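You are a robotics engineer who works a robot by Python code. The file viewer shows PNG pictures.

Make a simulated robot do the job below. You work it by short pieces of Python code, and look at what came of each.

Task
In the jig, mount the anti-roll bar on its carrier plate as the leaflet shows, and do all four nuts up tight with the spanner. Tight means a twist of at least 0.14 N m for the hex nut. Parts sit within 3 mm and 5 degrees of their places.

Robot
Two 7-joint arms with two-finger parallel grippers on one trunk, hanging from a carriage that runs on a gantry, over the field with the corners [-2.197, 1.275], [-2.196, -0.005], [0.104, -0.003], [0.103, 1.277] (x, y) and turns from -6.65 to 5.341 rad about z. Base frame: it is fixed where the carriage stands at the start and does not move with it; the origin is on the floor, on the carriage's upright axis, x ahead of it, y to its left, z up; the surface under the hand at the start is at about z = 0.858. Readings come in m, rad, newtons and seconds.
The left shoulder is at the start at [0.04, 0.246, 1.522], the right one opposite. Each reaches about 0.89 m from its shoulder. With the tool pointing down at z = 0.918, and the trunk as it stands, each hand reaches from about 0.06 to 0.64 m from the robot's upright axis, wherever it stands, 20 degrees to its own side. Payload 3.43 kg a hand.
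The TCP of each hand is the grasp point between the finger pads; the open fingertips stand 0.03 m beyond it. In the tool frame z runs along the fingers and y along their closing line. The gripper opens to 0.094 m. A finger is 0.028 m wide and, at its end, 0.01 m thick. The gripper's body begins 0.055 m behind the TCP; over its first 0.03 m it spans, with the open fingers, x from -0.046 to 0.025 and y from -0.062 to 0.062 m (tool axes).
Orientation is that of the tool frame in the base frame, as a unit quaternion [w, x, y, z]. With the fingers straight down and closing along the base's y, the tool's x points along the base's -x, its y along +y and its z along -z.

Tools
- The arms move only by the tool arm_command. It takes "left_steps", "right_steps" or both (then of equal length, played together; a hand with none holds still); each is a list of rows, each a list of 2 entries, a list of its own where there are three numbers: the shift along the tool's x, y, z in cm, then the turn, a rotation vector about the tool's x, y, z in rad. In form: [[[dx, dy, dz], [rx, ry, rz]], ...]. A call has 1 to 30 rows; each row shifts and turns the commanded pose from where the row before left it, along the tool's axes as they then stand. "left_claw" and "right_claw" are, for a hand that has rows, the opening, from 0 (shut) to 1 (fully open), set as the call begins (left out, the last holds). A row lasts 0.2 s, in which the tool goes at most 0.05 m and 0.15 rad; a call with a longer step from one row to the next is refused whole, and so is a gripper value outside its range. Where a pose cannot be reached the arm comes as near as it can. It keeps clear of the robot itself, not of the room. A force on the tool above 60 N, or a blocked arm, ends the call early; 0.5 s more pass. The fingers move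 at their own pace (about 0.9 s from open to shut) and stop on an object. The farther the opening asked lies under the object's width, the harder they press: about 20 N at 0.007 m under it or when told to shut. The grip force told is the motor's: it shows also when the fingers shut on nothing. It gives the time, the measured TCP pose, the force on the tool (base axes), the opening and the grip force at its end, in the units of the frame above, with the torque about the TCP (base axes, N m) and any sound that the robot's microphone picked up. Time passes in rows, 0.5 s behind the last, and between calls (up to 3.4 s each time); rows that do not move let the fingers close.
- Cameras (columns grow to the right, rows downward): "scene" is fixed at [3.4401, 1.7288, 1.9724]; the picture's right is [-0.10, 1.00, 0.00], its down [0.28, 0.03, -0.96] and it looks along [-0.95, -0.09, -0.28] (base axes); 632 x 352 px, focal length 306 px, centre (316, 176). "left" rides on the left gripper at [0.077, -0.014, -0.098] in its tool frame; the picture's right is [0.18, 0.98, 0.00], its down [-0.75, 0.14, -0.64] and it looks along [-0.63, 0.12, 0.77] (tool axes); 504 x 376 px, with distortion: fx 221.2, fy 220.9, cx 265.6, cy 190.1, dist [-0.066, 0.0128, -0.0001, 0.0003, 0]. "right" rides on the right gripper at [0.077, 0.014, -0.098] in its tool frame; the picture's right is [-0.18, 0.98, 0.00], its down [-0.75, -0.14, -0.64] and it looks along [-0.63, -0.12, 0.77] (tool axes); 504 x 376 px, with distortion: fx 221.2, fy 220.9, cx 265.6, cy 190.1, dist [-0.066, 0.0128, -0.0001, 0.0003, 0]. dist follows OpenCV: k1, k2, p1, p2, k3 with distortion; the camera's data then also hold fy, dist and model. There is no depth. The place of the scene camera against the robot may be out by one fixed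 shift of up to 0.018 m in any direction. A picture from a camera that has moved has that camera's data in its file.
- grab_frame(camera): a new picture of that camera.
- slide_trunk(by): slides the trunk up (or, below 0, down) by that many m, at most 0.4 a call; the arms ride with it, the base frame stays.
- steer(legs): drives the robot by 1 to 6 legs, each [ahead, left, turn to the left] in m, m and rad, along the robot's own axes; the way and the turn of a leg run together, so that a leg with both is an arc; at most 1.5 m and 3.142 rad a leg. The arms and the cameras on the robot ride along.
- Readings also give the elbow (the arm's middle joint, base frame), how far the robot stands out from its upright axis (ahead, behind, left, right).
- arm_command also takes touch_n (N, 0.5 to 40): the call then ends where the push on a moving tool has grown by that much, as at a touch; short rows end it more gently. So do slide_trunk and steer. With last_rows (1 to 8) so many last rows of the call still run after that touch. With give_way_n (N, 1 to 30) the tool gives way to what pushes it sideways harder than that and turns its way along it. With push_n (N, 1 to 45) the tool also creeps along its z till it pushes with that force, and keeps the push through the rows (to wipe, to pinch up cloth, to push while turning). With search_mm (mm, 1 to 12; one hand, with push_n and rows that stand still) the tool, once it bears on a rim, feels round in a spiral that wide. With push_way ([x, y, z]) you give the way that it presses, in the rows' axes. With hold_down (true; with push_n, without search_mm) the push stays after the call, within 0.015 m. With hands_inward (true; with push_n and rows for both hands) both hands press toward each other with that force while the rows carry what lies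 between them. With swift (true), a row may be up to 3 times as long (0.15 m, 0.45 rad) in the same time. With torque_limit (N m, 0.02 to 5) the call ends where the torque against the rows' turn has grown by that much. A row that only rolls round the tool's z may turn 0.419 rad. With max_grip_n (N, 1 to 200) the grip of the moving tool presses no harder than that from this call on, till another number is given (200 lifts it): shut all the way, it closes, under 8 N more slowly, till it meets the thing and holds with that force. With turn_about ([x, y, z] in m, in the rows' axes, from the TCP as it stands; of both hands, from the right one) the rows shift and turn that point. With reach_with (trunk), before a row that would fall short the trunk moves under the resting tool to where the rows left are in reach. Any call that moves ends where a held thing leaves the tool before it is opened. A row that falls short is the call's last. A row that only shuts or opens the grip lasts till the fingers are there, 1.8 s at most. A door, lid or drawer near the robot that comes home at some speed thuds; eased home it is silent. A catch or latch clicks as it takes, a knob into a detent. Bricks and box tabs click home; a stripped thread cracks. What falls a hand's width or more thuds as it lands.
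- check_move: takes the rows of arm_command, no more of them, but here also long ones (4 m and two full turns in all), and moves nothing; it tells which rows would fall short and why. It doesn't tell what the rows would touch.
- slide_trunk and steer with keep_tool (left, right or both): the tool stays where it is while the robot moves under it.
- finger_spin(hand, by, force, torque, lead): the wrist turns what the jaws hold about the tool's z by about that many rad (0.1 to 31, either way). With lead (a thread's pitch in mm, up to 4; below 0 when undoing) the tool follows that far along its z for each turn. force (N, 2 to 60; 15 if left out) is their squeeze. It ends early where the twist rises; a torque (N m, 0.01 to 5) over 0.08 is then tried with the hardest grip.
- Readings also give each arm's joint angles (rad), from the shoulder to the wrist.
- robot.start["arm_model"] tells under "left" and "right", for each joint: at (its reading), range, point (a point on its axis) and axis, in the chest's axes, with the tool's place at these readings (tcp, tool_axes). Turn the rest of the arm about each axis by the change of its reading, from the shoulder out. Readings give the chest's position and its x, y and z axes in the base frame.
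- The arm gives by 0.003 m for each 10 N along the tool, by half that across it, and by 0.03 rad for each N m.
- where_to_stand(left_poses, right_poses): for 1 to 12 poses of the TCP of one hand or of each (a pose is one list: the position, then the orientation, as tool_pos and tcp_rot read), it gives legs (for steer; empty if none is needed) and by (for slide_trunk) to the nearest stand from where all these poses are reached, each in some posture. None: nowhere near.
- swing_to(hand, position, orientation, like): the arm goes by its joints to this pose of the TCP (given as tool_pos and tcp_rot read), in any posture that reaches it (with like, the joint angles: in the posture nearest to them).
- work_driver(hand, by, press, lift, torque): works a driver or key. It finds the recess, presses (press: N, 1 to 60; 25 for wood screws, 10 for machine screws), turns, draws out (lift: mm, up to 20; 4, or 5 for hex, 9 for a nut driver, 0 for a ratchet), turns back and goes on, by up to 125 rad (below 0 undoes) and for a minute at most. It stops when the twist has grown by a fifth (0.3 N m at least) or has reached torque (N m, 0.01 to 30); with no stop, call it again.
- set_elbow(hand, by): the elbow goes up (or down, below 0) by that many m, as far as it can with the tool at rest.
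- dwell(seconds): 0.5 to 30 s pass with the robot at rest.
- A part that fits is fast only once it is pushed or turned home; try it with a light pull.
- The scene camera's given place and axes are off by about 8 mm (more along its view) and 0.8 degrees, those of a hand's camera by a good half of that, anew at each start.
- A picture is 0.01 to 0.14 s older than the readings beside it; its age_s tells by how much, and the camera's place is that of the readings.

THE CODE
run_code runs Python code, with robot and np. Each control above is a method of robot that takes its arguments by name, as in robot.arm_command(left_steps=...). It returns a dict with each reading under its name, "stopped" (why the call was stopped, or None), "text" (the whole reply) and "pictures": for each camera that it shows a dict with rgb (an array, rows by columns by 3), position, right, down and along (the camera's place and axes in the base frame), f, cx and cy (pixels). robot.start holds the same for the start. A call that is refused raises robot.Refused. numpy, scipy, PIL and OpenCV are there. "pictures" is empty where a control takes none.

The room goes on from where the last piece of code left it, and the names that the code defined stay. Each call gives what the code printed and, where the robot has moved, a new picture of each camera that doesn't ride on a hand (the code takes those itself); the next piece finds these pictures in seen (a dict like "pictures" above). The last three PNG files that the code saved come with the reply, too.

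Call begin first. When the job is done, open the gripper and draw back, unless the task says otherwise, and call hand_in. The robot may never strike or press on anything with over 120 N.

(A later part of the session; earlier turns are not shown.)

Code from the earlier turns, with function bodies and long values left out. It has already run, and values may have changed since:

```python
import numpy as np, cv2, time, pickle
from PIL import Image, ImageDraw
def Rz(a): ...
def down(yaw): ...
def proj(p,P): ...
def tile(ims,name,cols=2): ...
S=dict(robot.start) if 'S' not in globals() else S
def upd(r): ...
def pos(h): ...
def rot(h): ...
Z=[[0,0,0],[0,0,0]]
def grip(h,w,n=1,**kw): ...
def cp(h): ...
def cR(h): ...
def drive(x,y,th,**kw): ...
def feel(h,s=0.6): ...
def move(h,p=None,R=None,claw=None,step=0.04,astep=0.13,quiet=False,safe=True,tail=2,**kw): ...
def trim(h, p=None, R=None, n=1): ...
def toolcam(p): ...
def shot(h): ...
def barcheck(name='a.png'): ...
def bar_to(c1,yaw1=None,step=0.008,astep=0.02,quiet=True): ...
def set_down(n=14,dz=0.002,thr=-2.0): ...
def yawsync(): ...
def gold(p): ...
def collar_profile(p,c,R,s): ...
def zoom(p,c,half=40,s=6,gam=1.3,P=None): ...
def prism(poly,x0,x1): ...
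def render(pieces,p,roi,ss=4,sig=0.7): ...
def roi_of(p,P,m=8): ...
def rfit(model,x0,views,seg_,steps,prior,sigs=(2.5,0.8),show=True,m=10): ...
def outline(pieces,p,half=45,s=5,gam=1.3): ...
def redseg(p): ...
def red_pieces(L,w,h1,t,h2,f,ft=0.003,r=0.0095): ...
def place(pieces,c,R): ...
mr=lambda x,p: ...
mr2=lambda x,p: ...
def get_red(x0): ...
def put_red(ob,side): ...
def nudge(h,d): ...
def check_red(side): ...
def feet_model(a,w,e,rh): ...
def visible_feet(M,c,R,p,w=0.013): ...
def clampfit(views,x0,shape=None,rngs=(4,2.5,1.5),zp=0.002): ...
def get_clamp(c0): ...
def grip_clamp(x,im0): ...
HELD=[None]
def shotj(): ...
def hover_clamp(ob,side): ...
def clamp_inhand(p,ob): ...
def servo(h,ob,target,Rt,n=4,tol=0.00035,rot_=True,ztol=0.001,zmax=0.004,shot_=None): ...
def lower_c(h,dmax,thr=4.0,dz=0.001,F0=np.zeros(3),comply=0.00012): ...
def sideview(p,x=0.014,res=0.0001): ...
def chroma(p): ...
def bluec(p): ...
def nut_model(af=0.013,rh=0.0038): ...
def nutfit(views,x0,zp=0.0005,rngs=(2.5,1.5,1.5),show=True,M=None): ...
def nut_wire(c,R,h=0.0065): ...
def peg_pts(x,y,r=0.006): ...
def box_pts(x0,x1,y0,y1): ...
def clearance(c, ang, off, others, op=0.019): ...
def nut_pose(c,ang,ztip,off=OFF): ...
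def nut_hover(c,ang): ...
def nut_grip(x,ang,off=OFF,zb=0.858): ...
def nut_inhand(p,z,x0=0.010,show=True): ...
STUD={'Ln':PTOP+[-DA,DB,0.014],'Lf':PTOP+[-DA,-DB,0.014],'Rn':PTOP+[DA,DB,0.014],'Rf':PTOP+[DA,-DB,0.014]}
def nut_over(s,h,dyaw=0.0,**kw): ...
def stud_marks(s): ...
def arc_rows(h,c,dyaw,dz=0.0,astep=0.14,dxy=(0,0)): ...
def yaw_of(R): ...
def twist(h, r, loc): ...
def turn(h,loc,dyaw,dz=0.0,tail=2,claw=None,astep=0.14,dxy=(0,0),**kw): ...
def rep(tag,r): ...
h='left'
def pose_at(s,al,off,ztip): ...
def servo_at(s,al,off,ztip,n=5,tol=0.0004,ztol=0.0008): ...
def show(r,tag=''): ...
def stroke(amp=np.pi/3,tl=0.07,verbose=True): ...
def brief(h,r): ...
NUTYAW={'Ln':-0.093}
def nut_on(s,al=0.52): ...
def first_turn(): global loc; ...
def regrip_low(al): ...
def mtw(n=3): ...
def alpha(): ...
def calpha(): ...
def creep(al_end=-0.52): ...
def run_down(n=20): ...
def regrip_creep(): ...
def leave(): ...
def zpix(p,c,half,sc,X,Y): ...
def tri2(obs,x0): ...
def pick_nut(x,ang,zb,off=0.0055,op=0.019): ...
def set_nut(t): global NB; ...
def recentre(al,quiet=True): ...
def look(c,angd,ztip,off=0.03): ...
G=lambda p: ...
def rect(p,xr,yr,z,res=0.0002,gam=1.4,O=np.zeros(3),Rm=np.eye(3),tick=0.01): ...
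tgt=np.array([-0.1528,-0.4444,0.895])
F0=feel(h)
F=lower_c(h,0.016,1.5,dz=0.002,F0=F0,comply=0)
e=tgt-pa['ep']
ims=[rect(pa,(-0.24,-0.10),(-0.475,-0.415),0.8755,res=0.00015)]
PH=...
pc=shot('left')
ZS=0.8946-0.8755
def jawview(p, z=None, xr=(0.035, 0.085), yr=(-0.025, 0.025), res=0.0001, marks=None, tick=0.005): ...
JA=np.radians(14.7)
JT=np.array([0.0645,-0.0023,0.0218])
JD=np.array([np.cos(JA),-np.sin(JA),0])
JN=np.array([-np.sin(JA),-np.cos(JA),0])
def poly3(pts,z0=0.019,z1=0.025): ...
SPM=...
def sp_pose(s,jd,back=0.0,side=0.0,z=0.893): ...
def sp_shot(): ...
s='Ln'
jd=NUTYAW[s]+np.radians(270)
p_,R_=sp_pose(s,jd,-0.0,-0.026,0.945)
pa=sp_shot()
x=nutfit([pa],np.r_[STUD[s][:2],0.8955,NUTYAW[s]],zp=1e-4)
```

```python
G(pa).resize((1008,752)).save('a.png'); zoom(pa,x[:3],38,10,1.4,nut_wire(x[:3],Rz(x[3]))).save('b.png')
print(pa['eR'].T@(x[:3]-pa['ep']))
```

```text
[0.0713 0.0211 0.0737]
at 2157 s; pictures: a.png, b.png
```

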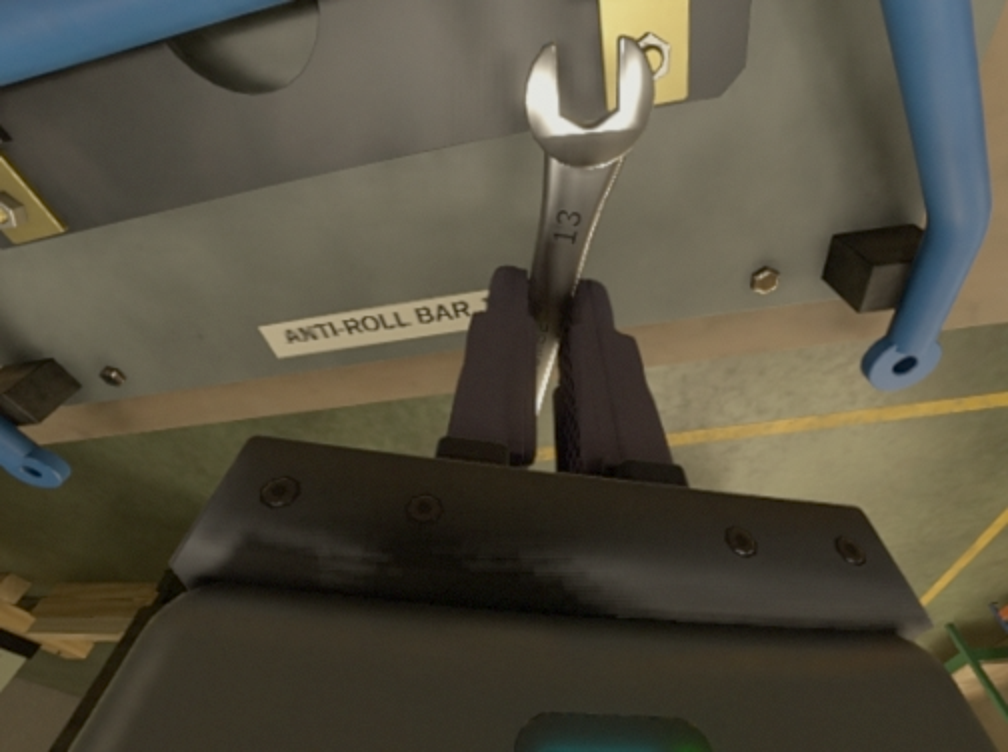

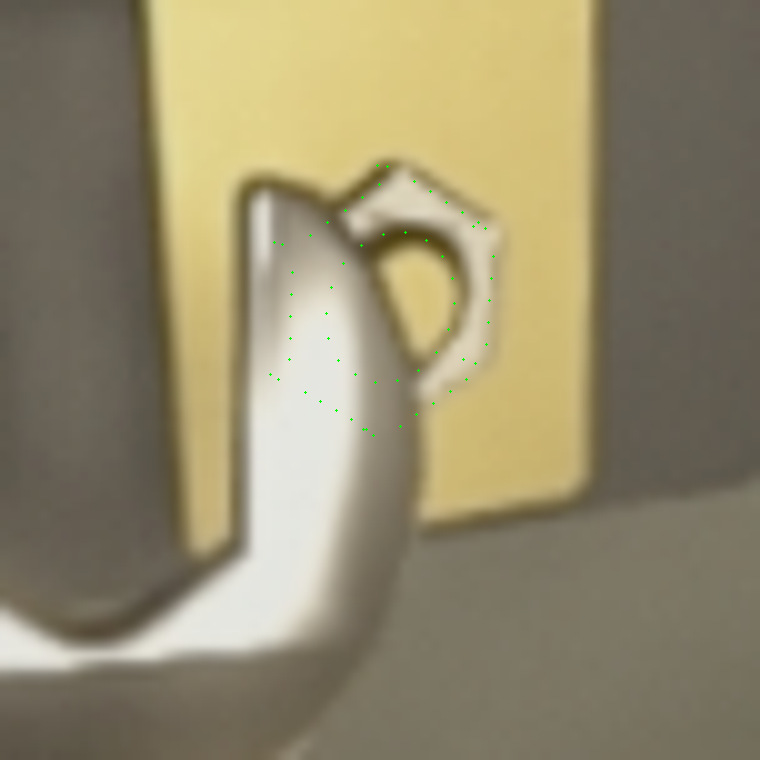

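```python
def sp_meas(yaw,show=False):
    p=sp_shot(); x=nutfit([p],np.r_[SE[s][:2],0.8955,yaw],zp=1e-4,show=show,rngs=(4,2.5,1.5))
    l=p['eR'].T@(x[:3]-p['ep'])-JT; jdw=p['eR']@JD
    da=(x[3]+np.pi/2-np.arctan2(jdw[1],jdw[0])+np.pi/6)%(np.pi/3)-np.pi/6
    zj=(p['ep']+p['eR']@JT)[2]
    return p,x,l@JD,l@JN,da,zj
def sp_img(p,x):
    zt=(p['eR'].T@(x[:3]-p['ep']))[2]; W=(nut_wire(x[:3],Rz(x[3]))[:48]-p['ep'])@p['eR']
    return jawview(p,z=zt,xr=(0.045,0.085),yr=(-0.02,0.02),res=0.00008,marks=W[:,:2])
SE={k:v.copy() for k,v in STUD.items()}
def sp_servo(yaw,back,z,n=4,tol=0.0004,rot_=True):
    for i in range(n):
        p,x,b,sd,da,zj=sp_meas(yaw); print('  nut ahead %.2f left %.2f mm, dyaw %.1f deg, jaw z %.4f'%(b*1e3,sd*1e3,np.degrees(da),zj),S.get('left_mean force'))
        if (abs(b-back)<2*tol and abs(sd)<tol and abs(zj-z)<0.0007) or i==n-1: break
        nudge(h,0.8*(p['eR']@((b-back)*JD+sd*JN)+np.array([0,0,(z-zj) if abs(z-zj)>0.0005 else 0])))
    return p,x,da
p_,R_=sp_pose(s,jd,0,0,0.945); move(h,p_,R_,quiet=True)
p_,R_=sp_pose(s,jd,0,0,0.925); move(h,p_,R_,quiet=True); trim(h)
p1,x1,b,sd,da,zj=sp_meas(NUTYAW[s],True); print(b,sd,np.degrees(da),zj)
p_,R_=sp_pose(s,jd,0,0,0.910); move(h,p_,R_,quiet=True,step=0.008)
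p2,x2,da=sp_servo(NUTYAW[s],0,0.910)
tile([sp_img(p1,x1),sp_img(p2,x2)],'a.png')
```

```text
trim (array([-0.6, -0.5, -0.1]), array([ 3.3,  0.5, -0.2]))
fit [ 0.2241 -0.2249  0.8955 -0.0999] n [25] med 0.12
0.00024246219203174335 0.00166312956162515 -0.42630520283032053 0.924828074724273
  nut ahead -0.31 left 0.62 mm, dyaw 0.1 deg, jaw z 0.9100 [-0.1, -0.18, -0.94]
  nut ahead -0.08 left -0.61 mm, dyaw 1.3 deg, jaw z 0.9102 [0.14, -0.32, -0.97]
  nut ahead 0.99 left 0.03 mm, dyaw -0.5 deg, jaw z 0.9092 [0.19, -0.01, -0.5]
  nut ahead 0.38 left -1.20 mm, dyaw -2.0 deg, jaw z 0.9102 [0.02, -0.08, -0.22]
at 2163 s; pictures: scene, a.png
```

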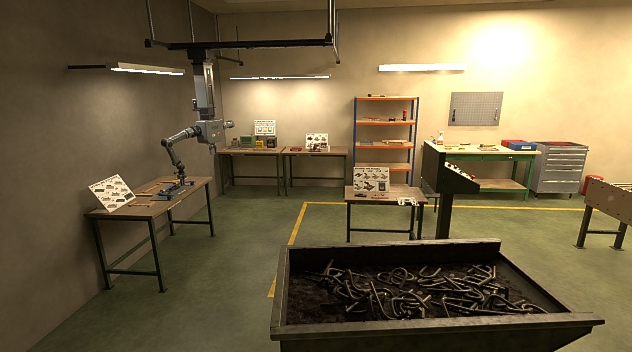

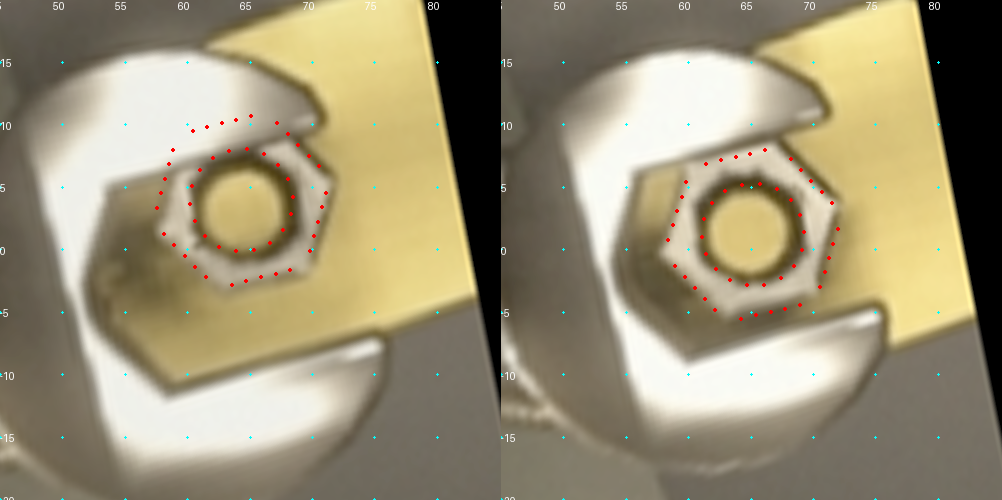

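```python
from scipy import ndimage as ndi
from scipy.optimize import minimize
def ringfit(p,c0,z=0.8962,rng=0.003):
    rs=np.arange(0.0018,0.0058,0.0002); th=np.linspace(0,2*np.pi,48,endpoint=False)
    D=np.stack([np.outer(rs,np.cos(th)),np.outer(rs,np.sin(th))],-1).reshape(-1,2)
    a=np.sqrt(p['rgb'].astype(np.float32)); co=[ndi.spline_filter(a[...,k]) for k in range(3)]; m=p['mask'].astype(np.float32)
    def sc(c):
        uv=proj(p,np.c_[D+c,np.full(len(D),z)]); xy=[uv[:,1],uv[:,0]]
        w=(ndi.map_coordinates(m,xy,order=1,cval=0)>0.9)&(uv[:,1]>1); w=w.reshape(len(rs),-1); w=w[1:]&w[:-1]; t=0
        for k in range(3):
            v=ndi.map_coordinates(co[k],xy,order=3,prefilter=False,mode='nearest').reshape(len(rs),-1); g=np.diff(v,axis=0)*w
            t+=((g.sum(1)/48)**2).sum()
        return -t
    g=np.arange(-rng,rng+1e-9,0.0005); best=min(((sc(np.array(c0[:2])+[dx,dy]),dx,dy) for dx in g for dy in g))
    c=np.array(c0[:2])+best[1:]; r=minimize(lambda d:sc(c+d*1e-3),[0,0],method='Nelder-Mead',options=dict(xatol=0.02,initial_simplex=[[0,0],[0.3,0],[0,0.3]]))
    return c+r.x*1e-3,-r.fun
def sp_meas(yaw,show=False):
    p=sp_shot(); c,q=ringfit(p,SE[s]); x=np.r_[c,0.8955,yaw]; SE[s][:2]=0.6*SE[s][:2]+0.4*c
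    l=p['eR'].T@(x[:3]-p['ep'])-JT; jdw=p['eR']@JD
    da=(x[3]+np.pi/2-np.arctan2(jdw[1],jdw[0])+np.pi/6)%(np.pi/3)-np.pi/6
    return p,x,l@JD,l@JN,da,(p['ep']+p['eR']@JT)[2]
ims=[]
for p in (p1,p2):
    c,q=ringfit(p,SE[s]); print(c,q); ims.append(sp_img(p,np.r_[c,0.8955,NUTYAW[s]]))
p2,x2,da=sp_servo(NUTYAW[s],0,0.910); ims.append(sp_img(p2,x2))
tile(ims,'a.png',3)
```

```text
[ 0.2234 -0.2249] 21.580225188917268
[ 0.2234 -0.2248] 43.406867378690336
  nut ahead 0.14 left -0.75 mm, dyaw -0.1 deg, jaw z 0.9102 [0.02, -0.08, -0.22]
  nut ahead -1.04 left 0.23 mm, dyaw -0.1 deg, jaw z 0.9096 [-0.14, -0.19, -0.51]
  nut ahead 0.00 left 0.42 mm, dyaw -0.1 deg, jaw z 0.9104 [-0.51, 0.16, -0.74]
  nut ahead -0.04 left 0.48 mm, dyaw -0.1 deg, jaw z 0.9104 [-0.02, -0.17, -0.61]
at 2165 s; pictures: scene, a.png
```

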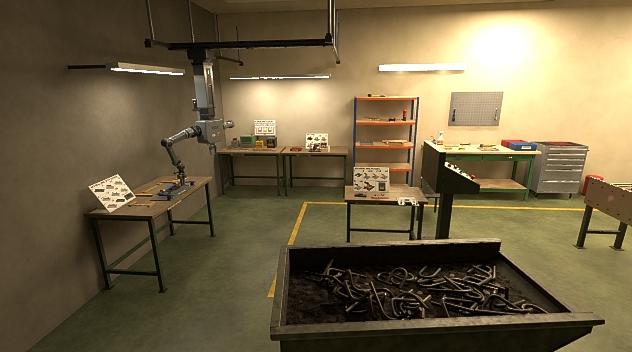

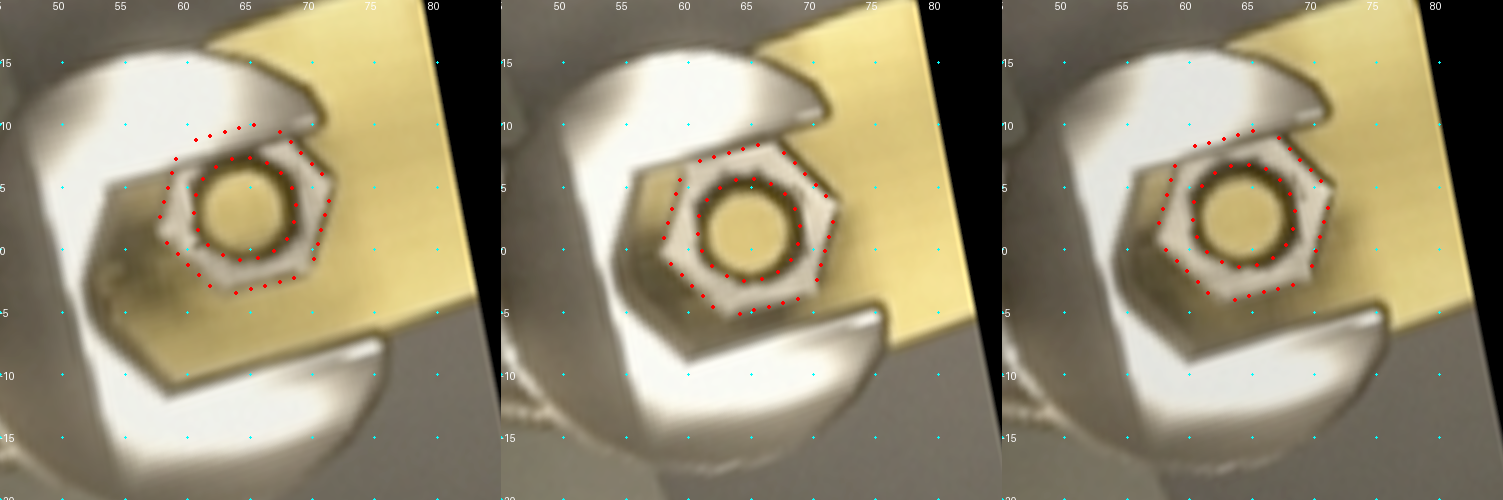

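```python
def sp_down(yaw):
    F0=feel(h,1.0)
    move(h,cp(h)-0.017*(cR(h)@JD),cR(h),quiet=True,step=0.006,safe=False,k=0)
    zj=(pos(h)+rot(h)@JT)[2]
    F=lower_c(h,zj-0.8945,1.2,dz=0.0025,F0=F0,comply=0)
    p,x,da=sp_servo(yaw,0.0155,0.893,tol=0.0005)
    return F0,p,x
F0,p3,x3=sp_down(NUTYAW[s]); print(F0)
tile([sp_img(p3,x3),G(p3).resize((670,500))],'a.png')
```

```text
lowered 7 steps; z 0.9142 F [-0.22 -0.09  0.13]
  nut ahead 16.27 left 0.79 mm, dyaw -0.1 deg, jaw z 0.8925 [-0.37, 0.03, -0.45]
  nut ahead 15.61 left -0.53 mm, dyaw -0.1 deg, jaw z 0.8929 [-0.41, 0.33, 0.27]
  nut ahead 15.66 left 0.17 mm, dyaw -0.0 deg, jaw z 0.8933 [0.14, -0.27, -1.03]
[-0.15  0.12 -0.58]
at 2176 s; pictures: scene, a.png
```

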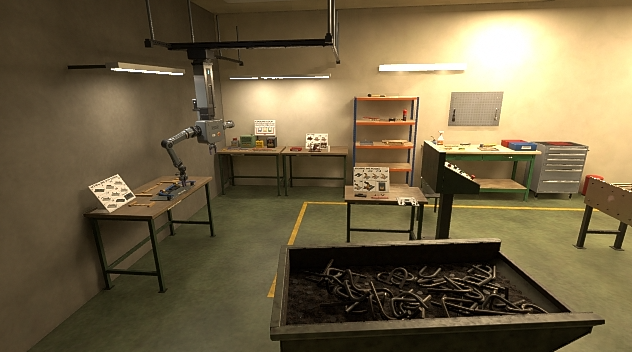

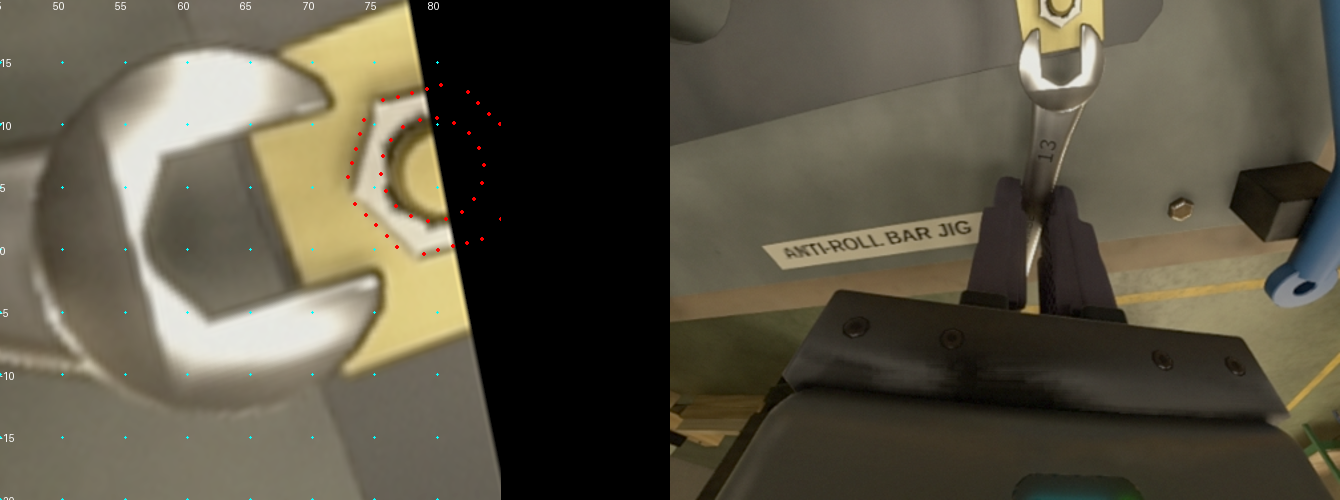

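```python
def sp_in(yaw,F0):
    F=np.zeros(3)
    for i in range(16):
        p,x,b,sd,da,zj=sp_meas(yaw); Ft=p['eR'].T@F
        print('  ahead %.2f left %.2f z %.4f | F fwd %.1f left %.1f up %.1f'%(b*1e3,sd*1e3,zj,Ft@JD,Ft@JN,F[2]))
        if b<0.0007: return True,p,x
        if np.linalg.norm(F)>7: return False,p,x
        lat=0.6*sd if abs(Ft@JN)<1.0 else 0.00018*(Ft@JN)
        dz=0.0005 if F[2]>1.0 else (0.5*(0.893-zj) if abs(zj-0.893)>0.001 else 0)
        r=nudge(h,p['eR']@(min(0.002,0.8*b)*JD+lat*JN)+[0,0,dz]); F=np.array(r['left_mean force'])-F0
    return False,p,x
ok,p4,x4=sp_in(NUTYAW[s],F0); print(ok)
tile([sp_img(p4,x4),G(p4).resize((670,500))],'a.png')
```

```text
ahead 15.66 left 0.17 z 0.8933 | F fwd 0.0 left 0.0 up 0.0
  ahead 14.87 left 0.05 z 0.8936 | F fwd 0.2 left 0.1 up 0.3
  ahead 13.43 left -0.18 z 0.8939 | F fwd -1.9 left -0.5 up -0.3
  ahead 9.88 left -0.01 z 0.8938 | F fwd 0.1 left 0.4 up -0.3
  ahead 7.95 left -0.19 z 0.8942 | F fwd -0.3 left 0.1 up -0.1
  ahead 6.43 left -0.33 z 0.8927 | F fwd -0.5 left -1.6 up 0.5
  ahead 4.26 left -0.46 z 0.8930 | F fwd -0.2 left -1.5 up 0.8
  ahead 2.31 left -0.43 z 0.8931 | F fwd -0.4 left -1.0 up 0.7
  ahead 0.78 left -0.22 z 0.8927 | F fwd -0.2 left 0.8 up 0.7
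  ahead 0.64 left -0.15 z 0.8923 | F fwd -0.7 left 1.9 up 1.7
True
at 2184 s; pictures: scene, a.png
```

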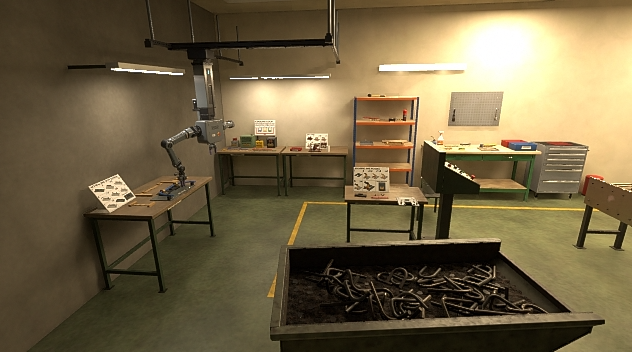

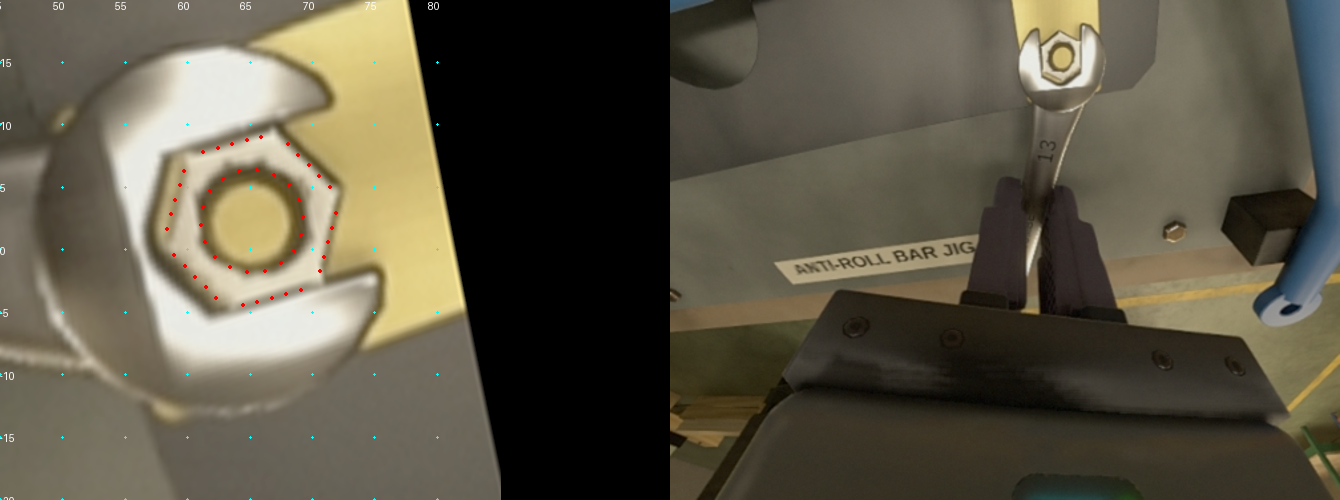

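```python
PIV=JT.copy()
def sp_tw(r,F0):
    F=np.array(r.get('left_mean force',r['left_ft_force']))-F0*[1,1,0]; a=rot(h)@PIV
    return (np.array(r['left_moment'])-np.cross(a,np.array(r['left_ft_force'])*0+F))[2]
def sp_avg(F0,n): return np.array([sp_tw(upd(robot.dwell(seconds=0.5)),F0) for i in range(n)])
LOG={}
def sp_turn(F0,goal=0.2,maxang=0.7,step=0.05):
    tot=0; L=LOG.setdefault(s,[])
    while tot<maxang-1e-6:
        F=np.array(S['left_mean force'])-F0; d=np.clip(F*0.0001*(np.abs(F)>[2.0,2.0,1.0]),-0.0006,0.0006)
        r=turn(h,PIV,-step,tail=3,dxy=d[:2],dz=d[2]-0.00001); tot+=step
        t0=sp_tw(r,F0); ts=sp_avg(F0,2); t=(t0+ts.sum())/3; L.append((yaw_of(rot(h)),t0,*ts))
        print('  swung %4.1f deg: twist %.3f (%.2f %s) F %s op %.4f'%(np.degrees(tot),t,t0,ts.round(2),(np.array(S['left_mean force'])-F0).round(1),S['left_opening']), r.get('sound') or '')
        if 'crack' in r['text']: print(r['text']); return 'crack'
        if np.linalg.norm(S['left_mean force'])>14: return 'force'
        if t>goal: return 'goal'
    return 'angle'
print(sp_avg(F0,6).round(3))
print(sp_turn(F0,0.19,0.6))
p5,x5,b,sd,da,zj=sp_meas(NUTYAW[s]); print(b,sd,zj)
tile([sp_img(p5,x5),G(p5).resize((670,500))],'a.png')
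```

```text
[ 0.009  0.019 -0.019 -0.022 -0.021  0.045]
  swung  2.9 deg: twist -0.021 (-0.05 [ 0.01 -0.02]) F [ 2.1  1.2 -0.3] op 0.0133 
  swung  5.7 deg: twist 0.022 (0.02 [0.02 0.02]) F [2.1 0.7 0.1] op 0.0133 
  swung  8.6 deg: twist 0.009 (-0.00 [-0.    0.03]) F [ 1.1 -0.2 -0.1] op 0.0134 
  swung 11.5 deg: twist -0.009 (-0.04 [ 0.01 -0.01]) F [ 1.4 -0.5 -0.3] op 0.0134 
  swung 14.3 deg: twist -0.010 (-0.00 [-0.01 -0.02]) F [ 1.5 -0.7 -0.2] op 0.0134 
  swung 17.2 deg: twist 0.028 (0.06 [ 0.03 -0.01]) F [ 1.  -0.6 -0.9] op 0.0134 
  swung 20.1 deg: twist -0.004 (-0.03 [ 0.02 -0.01]) F [ 0.8 -0.1 -0. ] op 0.0134 
  swung 22.9 deg: twist -0.013 (-0.03 [ 0.01 -0.02]) F [2.1 1.  0. ] op 0.0134 
  swung 25.8 deg: twist 0.005 (0.04 [-0.02 -0.02]) F [-0.8 -1.4  0.2] op 0.0134 
  swung 28.6 deg: twist 0.039 (0.04 [0.02 0.06]) F [1.3 0.9 1.2] op 0.0134 
  swung 31.5 deg: twist 0.008 (0.08 [-0.05  0.  ]) F [ 1.  -1.2  0.2] op 0.0134 
  swung 34.4 deg: twist 0.004 (0.04 [-0.01 -0.01]) F [ 1.3 -0.6 -0.2] op 0.0134 
angle
0.00011143612294963396 0.0001730572479326972 0.893014825429426
at 2210 s; pictures: scene, a.png
```

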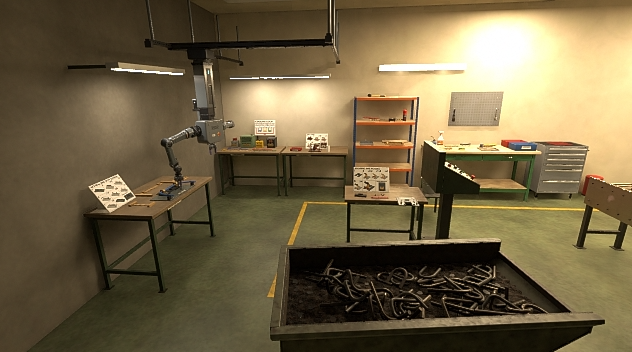

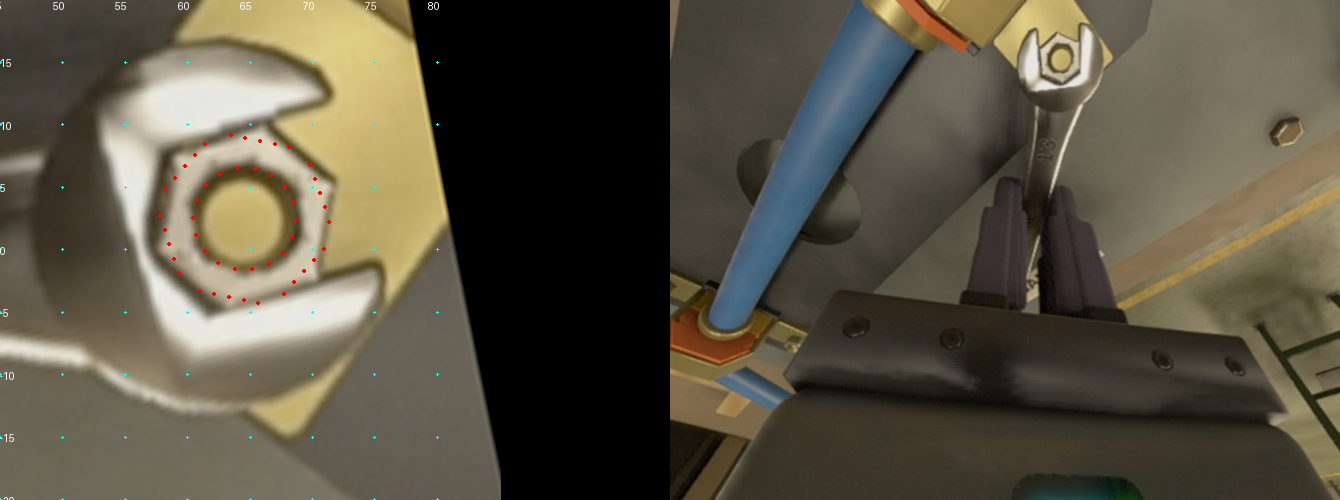

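```python
r=robot.grab_frame(camera='left'); print([k for k in r if k!='pictures']); print(r['text'][:400])
ts=[]
for i in range(6):
    r=robot.grab_frame(camera='left'); ts.append((r.get('time'),r.get('left_moment'),r.get('left_ft_force')))
print(ts)
r=robot.check_move(left_steps=[Z]); print([k for k in r if k!='pictures'],r['text'][:200])
r=robot.dwell(seconds=0.5); print(r['text'])
```

```text
['stopped', 'text', 'taken']
taken
[(None, None, None), (None, None, None), (None, None, None), (None, None, None), (None, None, None), (None, None, None)]
['stopped', 'text', 'every row is in reach'] every row is in reach
time: 2210.6
left_tool_pos: [0.2736, -0.1848, 0.9147]
left_tcp_rot: [0.003, -0.308, 0.951, -0.001]
left_ft_force: [1.2, -0.7, -1.3]
left_mean force: [0.6, -0.17, -1.1]
left_moment: [0.02, -0.07, 0.1]
left_opening: 0.0134
left_grip_force: 20.3
left_joint angles: [0.815, 1.37, -2.112, 1.92, -0.321, -0.476, -2.018]
left_elbow: [0.4315, -0.1665, 1.4265]
right_tool_pos: [-0.5655, -0.1293, 1.1298]
right_tcp_rot: [0.002, -0.618, 0.786, -0.001]
right_ft_force: [-0.2, 0.0, 0.2]
right_mean force: [0.09, -0.21, 0.06]
right_moment: [0.02, -0.02, -0.01]
right_opening: 0.0939
right_grip_force: 0.0
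right_joint angles: [1.744, 1.477, -2.155, 2.22, -1.225, -0.227, -0.88]
right_elbow: [-0.6919, 0.1091, 1.4965]
trunk travel left (down, up): [-0.657, 0.124]
robot x, y, heading: [-0.1057, 0.0631, -1.814]
stands out: [0.402, 0.094, 0.646, 0.654]
chest position: [-0.1042, 0.0623, 1.5021]
chest axes: [[-0.2398, -0.9708, 0.0001], [0.9708, -0.2398, 0.0001], [-0.0001, 0.0001, 1.0]]
at 2211 s; pictures: scene
```

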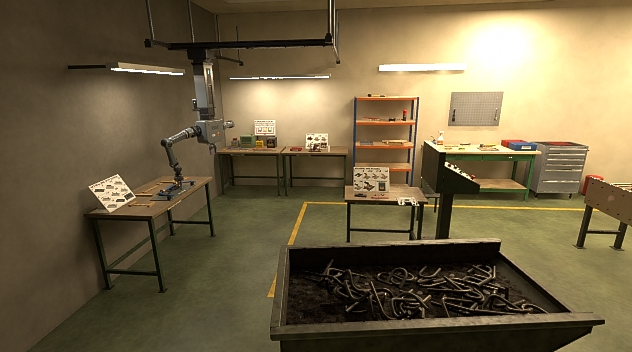

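```python
def tw_now(r):
    F=np.array(r['left_ft_force']); a=rot(h)@PIV; return (np.array(r['left_moment'])-np.cross(a,F))[2]
for i in range(2):
    t_0=S['time']; r=turn(h,PIV,-0.03,tail=0); out=[(round(r['time']-t_0,2),round(tw_now(r),3),r['left_ft_force'],r['left_moment'][2],round(yaw_of(rot(h)),3))]
    for j in range(3):
        r=upd(robot.dwell(seconds=0.5)); out.append((round(r['time']-t_0,2),round(tw_now(r),3),r['left_ft_force'],r['left_moment'][2],round(yaw_of(rot(h)),3)))
    for o in out: print(o)
    print()
```

```text
(1.1, np.float64(0.03), [1.4, -0.9, -0.3], 0.13, np.float64(0.593))
(1.6, np.float64(0.018), [0.5, -1.6, -0.7], 0.12, np.float64(0.593))
(2.1, np.float64(0.061), [0.6, -0.7, -1.2], 0.12, np.float64(0.593))
(2.6, np.float64(-0.015), [1.1, -1.4, -0.2], 0.1, np.float64(0.593))

(0.5, np.float64(0.319), [-0.2, 0.4, 0.2], 0.29, np.float64(0.569))
(1.0, np.float64(0.387), [-0.5, 1.1, 1.2], 0.31, np.float64(0.568))
(1.5, np.float64(0.38), [0.0, 1.5, 1.3], 0.3, np.float64(0.568))
(2.0, np.float64(0.378), [-0.5, 1.7, 0.2], 0.27, np.float64(0.568))
at 2215 s; pictures: scene
```

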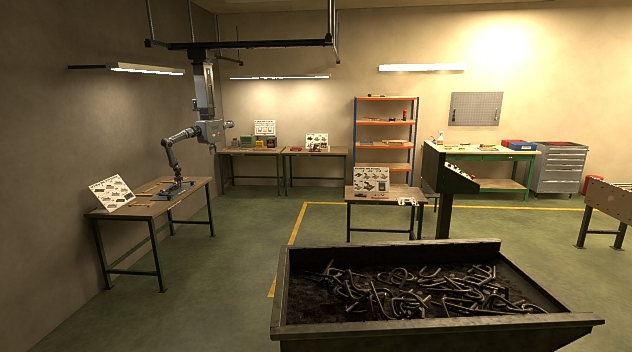

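```python
print([ (k,S[k]) for k in S if not k.startswith(('left_','right_')) and k!='text'])
STD=('time','left_','right_','trunk travel','robot x','stands out','chest','left joints','right joints')
_upd=upd; NOTES=[]
def upd(r):
    for l in r.get('text','').splitlines():
        if not l.startswith(STD) and 'torque grew' not in l and l.strip(): NOTES.append((r.get('time'),l)); print('   >>',l)
    return _upd(r)
print('hold',sp_avg(F0,4).round(3))
y0=yaw_of(rot(h))
for i in range(14):
    r=turn(h,PIV,0.008 if i<4 else 0.012,tail=0); t0=tw_now(r); ts=sp_avg(F0,2)
    print('back %.1f deg: %.3f %s'%(np.degrees(yaw_of(rot(h))-y0),t0,ts.round(3)),S['left_mean force'])
    if ts.mean()<-0.14: break
```

```text
[('stopped', None), ('time', 2214.7), ('trunk travel left (down, up)', [-0.657, 0.124]), ('robot x, y, heading', [-0.1057, 0.0631, -1.814]), ('stands out', [0.402, 0.094, 0.645, 0.654]), ('chest position', [-0.1043, 0.0625, 1.5021]), ('chest axes', [[-0.2398, -0.9708, -0.0002], [0.9708, -0.2398, -0.0001], [0.0001, -0.0002, 1.0]]), ('pictures', {'scene': {'position': array([3.4401, 1.7288, 1.9724]), 'right': array([-0.0964,  0.9953,  0.    ]), 'down': array([ 0.2809,  0.0272, -0.9594]), 'along': array([-0.9549, -0.0925, -0.2822]), 'f': 306.1, 'cx': 316.0, 'cy': 176.0, 'age_s': 0.08, 'rgb': array([[[ 62,  50,  30],
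        [ 63,  51,  32],
        [ 65,  52,  34],
        ...,
        [121,  95,  55],
        [119,  93,  52],
        [121,  94,  53]],

       [[ 62,  50,  30],
        [ 64,  52,  33],
        [ 64,  51,  33],
        ...,
        [120,  94,  55],
        [121,  94,  55],
        [121,  95,  55]],

       [[ 62,  50,  31],
        [ 63,  51,  32],
        [ 63,  51,  33],
        ...,
        [122,  95,  56],
        [122,  95,  56],
        [123,  96,  56]],

       ...,

       [[ 75,  62,  41],
        [ 75,  62,  41],
        [ 74,  61,  40],
        ...,
        [127, 116,  77],
        [126, 115,  76],
        [123, 113,  74]],

       [[ 76,  63,  42],
        [ 76,  63,  43],
        [ 75,  63,  42],
        ...,
        [122, 111,  71],
        [123, 112,  72],
        [123, 113,  73]],

       [[ 77,  63,  42],
        [ 76,  64,  43],
        [ 74,  63,  41],
        ...,
        [119, 108,  67],
        [122, 111,  70],
        [124, 113,  72]]], shape=(352, 632, 3), dtype=uint8)}, 'right': {'position': array([ 0.2163, -0.3419,  1.2576]), 'right': array([0.1834, 0.9831, 0.0003]), 'down': array([ 0.7546, -0.1409,  0.6409]), 'along': array([ 0.6301, -0.1173, -0.7677]), 'f': 221.2, 'cx': 265.6, 'cy': 190.1, 'fy': 220.9, 'dist': array([-0.066 ,  0.0128, -0.0001,  0.0003,  0.    ]), 'model': 'radial', 'age_s': 0.038, 'rgb': array([[[134,  97,  60],
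        [135,  97,  60],
        [135,  95,  59],
        ...,
        [131, 108,  72],
        [132, 109,  72],
        [132, 109,  71]],

       [[134,  97,  60],
        [135,  97,  61],
        [135,  96,  59],
        ...,
        [130, 108,  71],
        [131, 109,  72],
        [131, 108,  72]],

       [[135,  97,  61],
        [135,  97,  61],
        [136,  97,  60],
        ...,
        [130, 107,  71],
        [130, 107,  71],
        [129, 106,  70]],

       ...,

       [[111,  84,  58],
        [111,  84,  58],
        [111,  85,  59],
        ...,
        [ 67,  53,  37],
        [ 68,  54,  38],
        [ 68,  53,  37]],

       [[112,  85,  59],
        [110,  84,  58],
        [110,  84,  58],
        ...,
        [ 69,  55,  39],
        [ 70,  56,  40],
        [ 70,  56,  40]],

       [[111,  85,  58],
        [111,  85,  58],
        [110,  85,  58],
        ...,
        [ 71,  57,  40],
        [ 70,  56,  39],
        [ 70,  55,  39]]], shape=(376, 504, 3), dtype=uint8)}, 'left': {'position': array([ 0.2413, -0.0513,  1.3055]), 'right': array([-0.1842,  0.9828, -0.0005]), 'down': array([0.7536, 0.1416, 0.6419]), 'along': array([ 0.631 ,  0.1179, -0.7668]), 'f': 221.2, 'cx': 265.6, 'cy': 190.1, 'fy': 220.9, 'dist': array([-0.066 ,  0.0128, -0.0001,  0.0003,  0.    ]), 'model': 'radial', 'age_s': 0.041, 'rgb': array([[[ 90,  71,  45],
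        [ 91,  71,  46],
        [ 93,  73,  48],
        ...,
        [147, 116,  56],
        [141, 113,  56],
        [135, 110,  55]],

       [[ 89,  71,  45],
        [ 89,  70,  44],
        [ 90,  70,  45],
        ...,
        [143, 115,  57],
        [134, 109,  55],
        [130, 108,  56]],

       [[ 90,  71,  45],
        [ 90,  71,  46],
        [ 91,  71,  45],
        ...,
        [137, 112,  57],
        [130, 107,  57],
        [128, 107,  60]],

       ...,

       [[ 77,  66,  43],
        [ 78,  66,  44],
        [ 77,  64,  43],
        ...,
        [ 51,  42,  25],
        [ 50,  41,  24],
        [ 50,  41,  24]],

       [[ 78,  66,  44],
        [ 78,  66,  43],
        [ 76,  65,  42],
        ...,
        [ 51,  42,  26],
        [ 50,  41,  26],
        [ 49,  40,  24]],

       [[ 78,  67,  43],
        [ 77,  66,  43],
        [ 77,  66,  43],
        ...,
        [ 50,  41,  25],
        [ 50,  41,  25],
        [ 50,  41,  25]]], shape=(376, 504, 3), dtype=uint8)}}), ('arm_model', {'left': {'at': [1.85459, -0.01344, -1.98601, 1.99247, -1.07826, 0.09599, -2.74226], 'range': [[-1.15192, 2.96706], [-0.40143, 2.56563], [-2.56563, 2.56563], [0.03491, 2.51327], [-1.46608, 1.46608], [-2.00713, 2.00713], [-3.00197, 3.00197]], 'point': [[0.04, 0.1732, 0.0], [0.04, 0.2462, 0.0], [0.1376, 0.2448, 0.0285], [0.3684, 0.213, 0.0827], [0.312, -0.0338, -0.0477], [0.3189, -0.0367, -0.1255], [0.3188, -0.0367, -0.1805]], 'axis': [[0.0, -1.0, 0.0], [-0.28, 0.0, 0.96], [-0.9599, 0.0135, -0.28], [0.2614, 0.4034, -0.8769], [-0.9172, 0.3868, -0.0955], [0.3885, 0.9214, 0.0004], [0.0001, -0.0005, 1.0]], 'slides': [False, False, False, False, False, False, False], 'tcp': [0.3188, -0.0366, -0.3155], 'tool_axes': [[-1.0, -0.0003, 0.0001], [-0.0003, 1.0, 0.0005], [-0.0001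, 0.0005, -1.0]]}, 'right': {'at': [-0.83863, 2.02929, 0.26477, 2.33298, -0.90373, -0.17436, 2.52706], 'range': [[-1.15192, 2.96706], [-0.40143, 2.56563], [-2.56563, 2.56563], [0.03491, 2.51327], [-1.46608, 1.46608], [-2.00713, 2.00713], [-3.00197, 3.00197]], 'point': [[0.04, -0.1732, 0.0], [0.04, -0.2462, 0.0], [0.0735, -0.3373, 0.0301], [0.1772, -0.5464, 0.0827], [0.3058, -0.3652, -0.0953], [0.2947, -0.3574, -0.1723], [0.2947, -0.3575, -0.2273]], 'axis': [[0.0, -1.0, 0.0], [-0.6685, 0.0, 0.7437], [0.3292, -0.8967, 0.2959], [0.4686, 0.4272, 0.7732], [0.8042, -0.5686, -0.1732], [0.5772, 0.8166, -0.0009], [-0.0002, -0.0009, -1.0]], 'slides': [False, False, False, False, False, False, False], 'tcp': [0.2947, -0.3576, -0.3623], 'tool_axes': [[-1.0, 0.0007, 0.0002], [0.0007, 1.0, -0.0009], [-0.0002, -0.0009, -1.0]]}}), ("left joints allow a turn about the tool's z of", [0.873, -5.061]), ("right joints allow a turn about the tool's z of", [3.84, -2.094]), ('stopped in row 10 (right hand)', "the force on the tool changed by as much as was asked; the commanded pose now lies on the row's line, as far along as the tool got"), ('the left tool went since the first touch', [0.0001, 0.0003, 0.0001]), ('stopped in row 5 (left hand)', 'the torque grew by the amount asked; the commanded pose is now the measured one'), ('stopped in row 9 (left hand)', 'the torque grew by the amount asked; the commanded pose is now the measured one'), ('stopped in row 4 (left hand)', 'the torque grew by the amount asked; the commanded pose is now the measured one'), ('stopped in row 8 (left hand)', 'the torque grew by the amount asked; the commanded pose is now the measured one'), ('stopped in row 3 (left hand)', 'the torque grew by the amount asked; the commanded pose is now the measured one')]
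hold [0.389 0.327 0.328 0.335]
back 0.3 deg: -0.004 [0.089 0.063] [0.64, -0.03, -2.45]
back 0.7 deg: -0.014 [-0.012 -0.03 ] [-0.37, -0.03, -0.8]
back 1.2 deg: 0.014 [-0.026  0.016] [-0.09, 0.08, -0.85]
back 1.8 deg: -0.020 [ 0.019 -0.036] [1.0, 0.46, -0.03]
back 2.5 deg: -0.023 [-0.017 -0.02 ] [-0.09, 0.36, -0.55]
back 3.4 deg: 0.040 [-0.06   0.001] [1.33, 1.49, -0.51]
back 3.8 deg: 0.017 [0.001 0.017] [0.05, 0.22, -0.39]
back 4.6 deg: 0.012 [-0.017  0.018] [-0.06, 0.15, -1.16]
back 5.3 deg: 0.045 [-0.024 -0.04 ] [0.42, -0.81, -0.93]
back 5.8 deg: -0.005 [ 0.011 -0.058] [0.38, -0.2, -0.77]
back 6.6 deg: 0.042 [-0.008 -0.034] [0.09, -0.17, -0.83]
back 7.2 deg: 0.006 [-0.007  0.028] [0.17, -0.47, -0.33]
back 8.0 deg: -0.045 [ 0.017 -0.005] [1.62, -1.31, -0.2]
back 8.7 deg: -0.028 [-0.039 -0.006] [-0.47, 0.32, 0.05]
at 2238 s; pictures: scene
```

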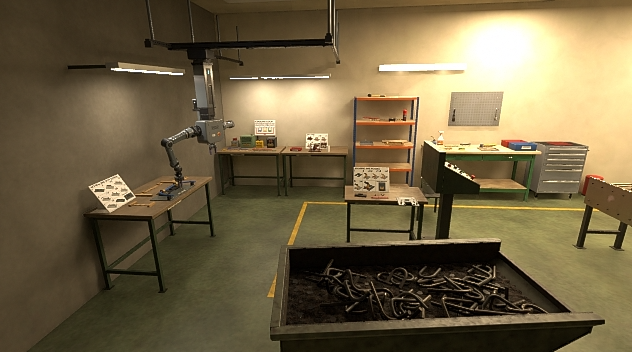

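```python
def hexyaw(p,c,y0,z=0.8955,faces=None):
    a=p['rgb'].astype(np.float32); co=[ndi.spline_filter(a[...,k]) for k in range(3)]
    ds=np.arange(0.0054,0.0077,0.0001); ts=np.linspace(-0.003,0.003,13); out=[]
    ys=y0+np.radians(np.arange(-20,20.1,0.5))
    jdw=p['eR']@JD; ja=np.arctan2(jdw[1],jdw[0])
    for k in range(6):
        n0=y0+k*np.pi/3
        if faces=='free' and abs(np.cos(n0-ja))<0.4: continue
        sc=[]
        for y in ys:
            n=np.array([np.cos(y+k*np.pi/3),np.sin(y+k*np.pi/3)]); t=np.array([-n[1],n[0]])
            P=(ds[:,None,None]*n+ts[None,:,None]*t).reshape(-1,2)+c[:2]; uv=proj(p,np.c_[P,np.full(len(P),z)])
            v=sum((np.diff(ndi.map_coordinates(co[j],[uv[:,1],uv[:,0]],order=3,prefilter=False,mode='nearest').reshape(len(ds),-1).mean(1))**2).sum() for j in range(3)); sc.append(v)
        out.append(np.array(sc)/max(sc))
    each=[round(np.degrees(ys[o.argmax()]),1) for o in out]
    return ys[np.sum(out,0).argmax()],each
def jawdir(p): j=p['eR']@JD; return np.arctan2(j[1],j[0])
p6,x6,b,sd,da,zj=sp_meas(NUTYAW[s]); ims=[]
for p,x in ((p4,x4),(p5,x5),(p6,x6)):
    y,e=hexyaw(p,x,jawdir(p)+np.pi/2,faces='free'); print('jaw %.1f nut %.1f rel %.1f'%(np.degrees(jawdir(p)+np.pi/2),np.degrees(y),np.degrees(y-jawdir(p)-np.pi/2)),e)
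    ims.append(jawview(p,xr=(0.052,0.078),yr=(-0.011,0.015),res=0.00004,tick=0))
tile(ims,'a.png',3)
```

```text
jaw -5.1 nut -1.6 rel 3.5 [np.float64(-2.1), np.float64(-5.1), np.float64(-1.1), np.float64(-3.1)]
jaw -39.4 nut -33.9 rel 5.5 [np.float64(-34.9), np.float64(-36.9), np.float64(-33.4), np.float64(-34.4)]
jaw -34.2 nut -35.2 rel -1.0 [np.float64(-35.7), np.float64(-36.2), np.float64(-34.2), np.float64(-35.7)]
at 2238 s; pictures: a.png
```

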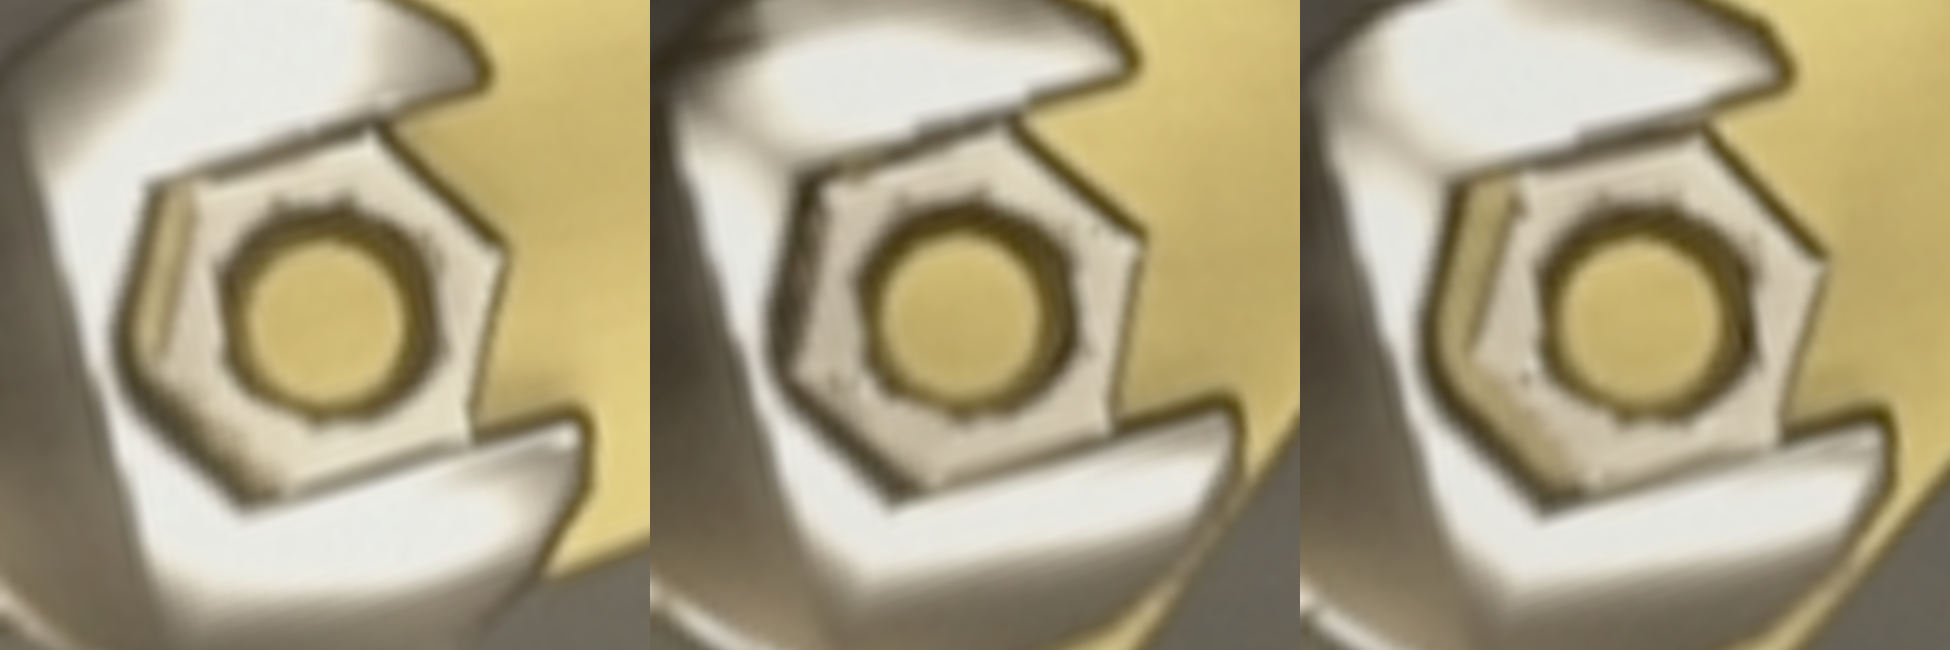

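```python
for i in range(8):
    r=turn(h,PIV,0.012,tail=0); t0=tw_now(r); ts=sp_avg(F0,2)
    p,x,b,sd,da,zj=sp_meas(NUTYAW[s]); y,e=hexyaw(p,x,jawdir(p)+np.pi/2,faces='free')
    print('back %.1f deg: %.3f %s'%(np.degrees(yaw_of(rot(h))-y0),t0,ts.round(3)),S['left_mean force'],'jaw %.1f nut %.1f'%(np.degrees(jawdir(p)+np.pi/2),np.degrees(y)),np.round(e,1))
    if min(ts.mean(),t0)<-0.12: break
```

```text
back 9.2 deg: 0.026 [ 0.001 -0.006] [-0.45, 0.14, -0.68] jaw -33.8 nut -35.3 [-35.8 -36.3 -33.8 -35.3]
back 10.4 deg: -0.125 [-0.087 -0.047] [1.86, 0.22, -0.25] jaw -32.7 nut -33.7 [-33.7 -36.2 -33.2 -34.2]
at 2241 s; pictures: scene
```

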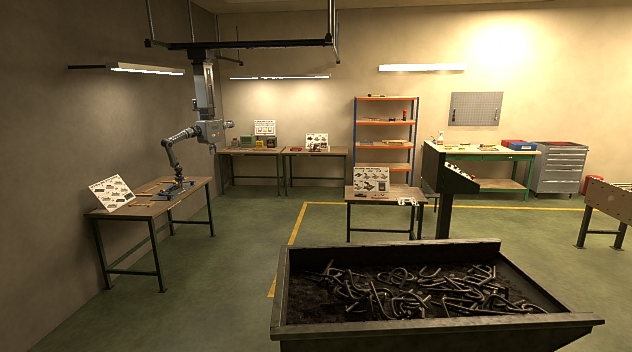

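```python
def step(a,n=2,tag=''):
    F=np.array(S['left_mean force'])-F0; d=np.clip(F*0.0001*(np.abs(F)>[2.0,2.0,1.0]),-0.0005,0.0005)
    r=turn(h,PIV,a,tail=0,dxy=d[:2],dz=d[2]); t0=tw_now(r); ts=sp_avg(F0,n)
    p,x,b,sd,da,zj=sp_meas(NUTYAW[s]); y,e=hexyaw(p,x,jawdir(p)+np.pi/2,faces='free')
    print(tag,'jaw %.1f nut %.1f | twist %.3f %s | F %s | ahead %.1f left %.1f z %.4f'%(np.degrees(jawdir(p)+np.pi/2),np.degrees(y),t0,ts.round(3),(np.array(S['left_mean force'])-F0).round(1),b*1e3,sd*1e3,zj))
    return t0,ts,p,x,y
t0,ts,p,x,y=step(0.03,4)
step(-0.13)
for i in range(12):
    t0,ts,p,x,y=step(-0.016)
    if ts.mean()>0.2: break
print(sp_avg(F0,6).round(3))
```

```text
jaw -31.0 nut -32.0 | twist -0.129 [-0.034 -0.003 -0.041 -0.023] | F [ 1.9 -1.4 -0.2] | ahead 1.0 left -0.1 z 0.8917
 jaw -38.5 nut -33.5 | twist 0.195 [ 0.052 -0.022] | F [-1.5  1.  -0.2] | ahead 0.2 left -0.3 z 0.8928
 jaw -39.5 nut -34.5 | twist 0.113 [0.035 0.005] | F [0.2 1.1 0.6] | ahead 0.1 left -0.4 z 0.8932
 jaw -40.3 nut -35.3 | twist 0.132 [0.102 0.042] | F [-1.3  1.   0.3] | ahead 0.1 left -0.4 z 0.8930
 jaw -41.4 nut -36.4 | twist 0.164 [ 0.024 -0.009] | F [-1.2  0.9  0.7] | ahead 0.2 left -0.3 z 0.8921
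 jaw -42.2 nut -37.2 | twist 0.183 [0.207 0.161] | F [-1.9  0.8 -2.4] | ahead 0.3 left -0.1 z 0.8920
 jaw -42.8 nut -37.3 | twist 0.374 [0.284 0.176] | F [-1.  -1.  -2.2] | ahead 0.7 left 0.3 z 0.8922
[0.096 0.146 0.102 0.11  0.078 0.023]
at 2256 s; pictures: scene
```

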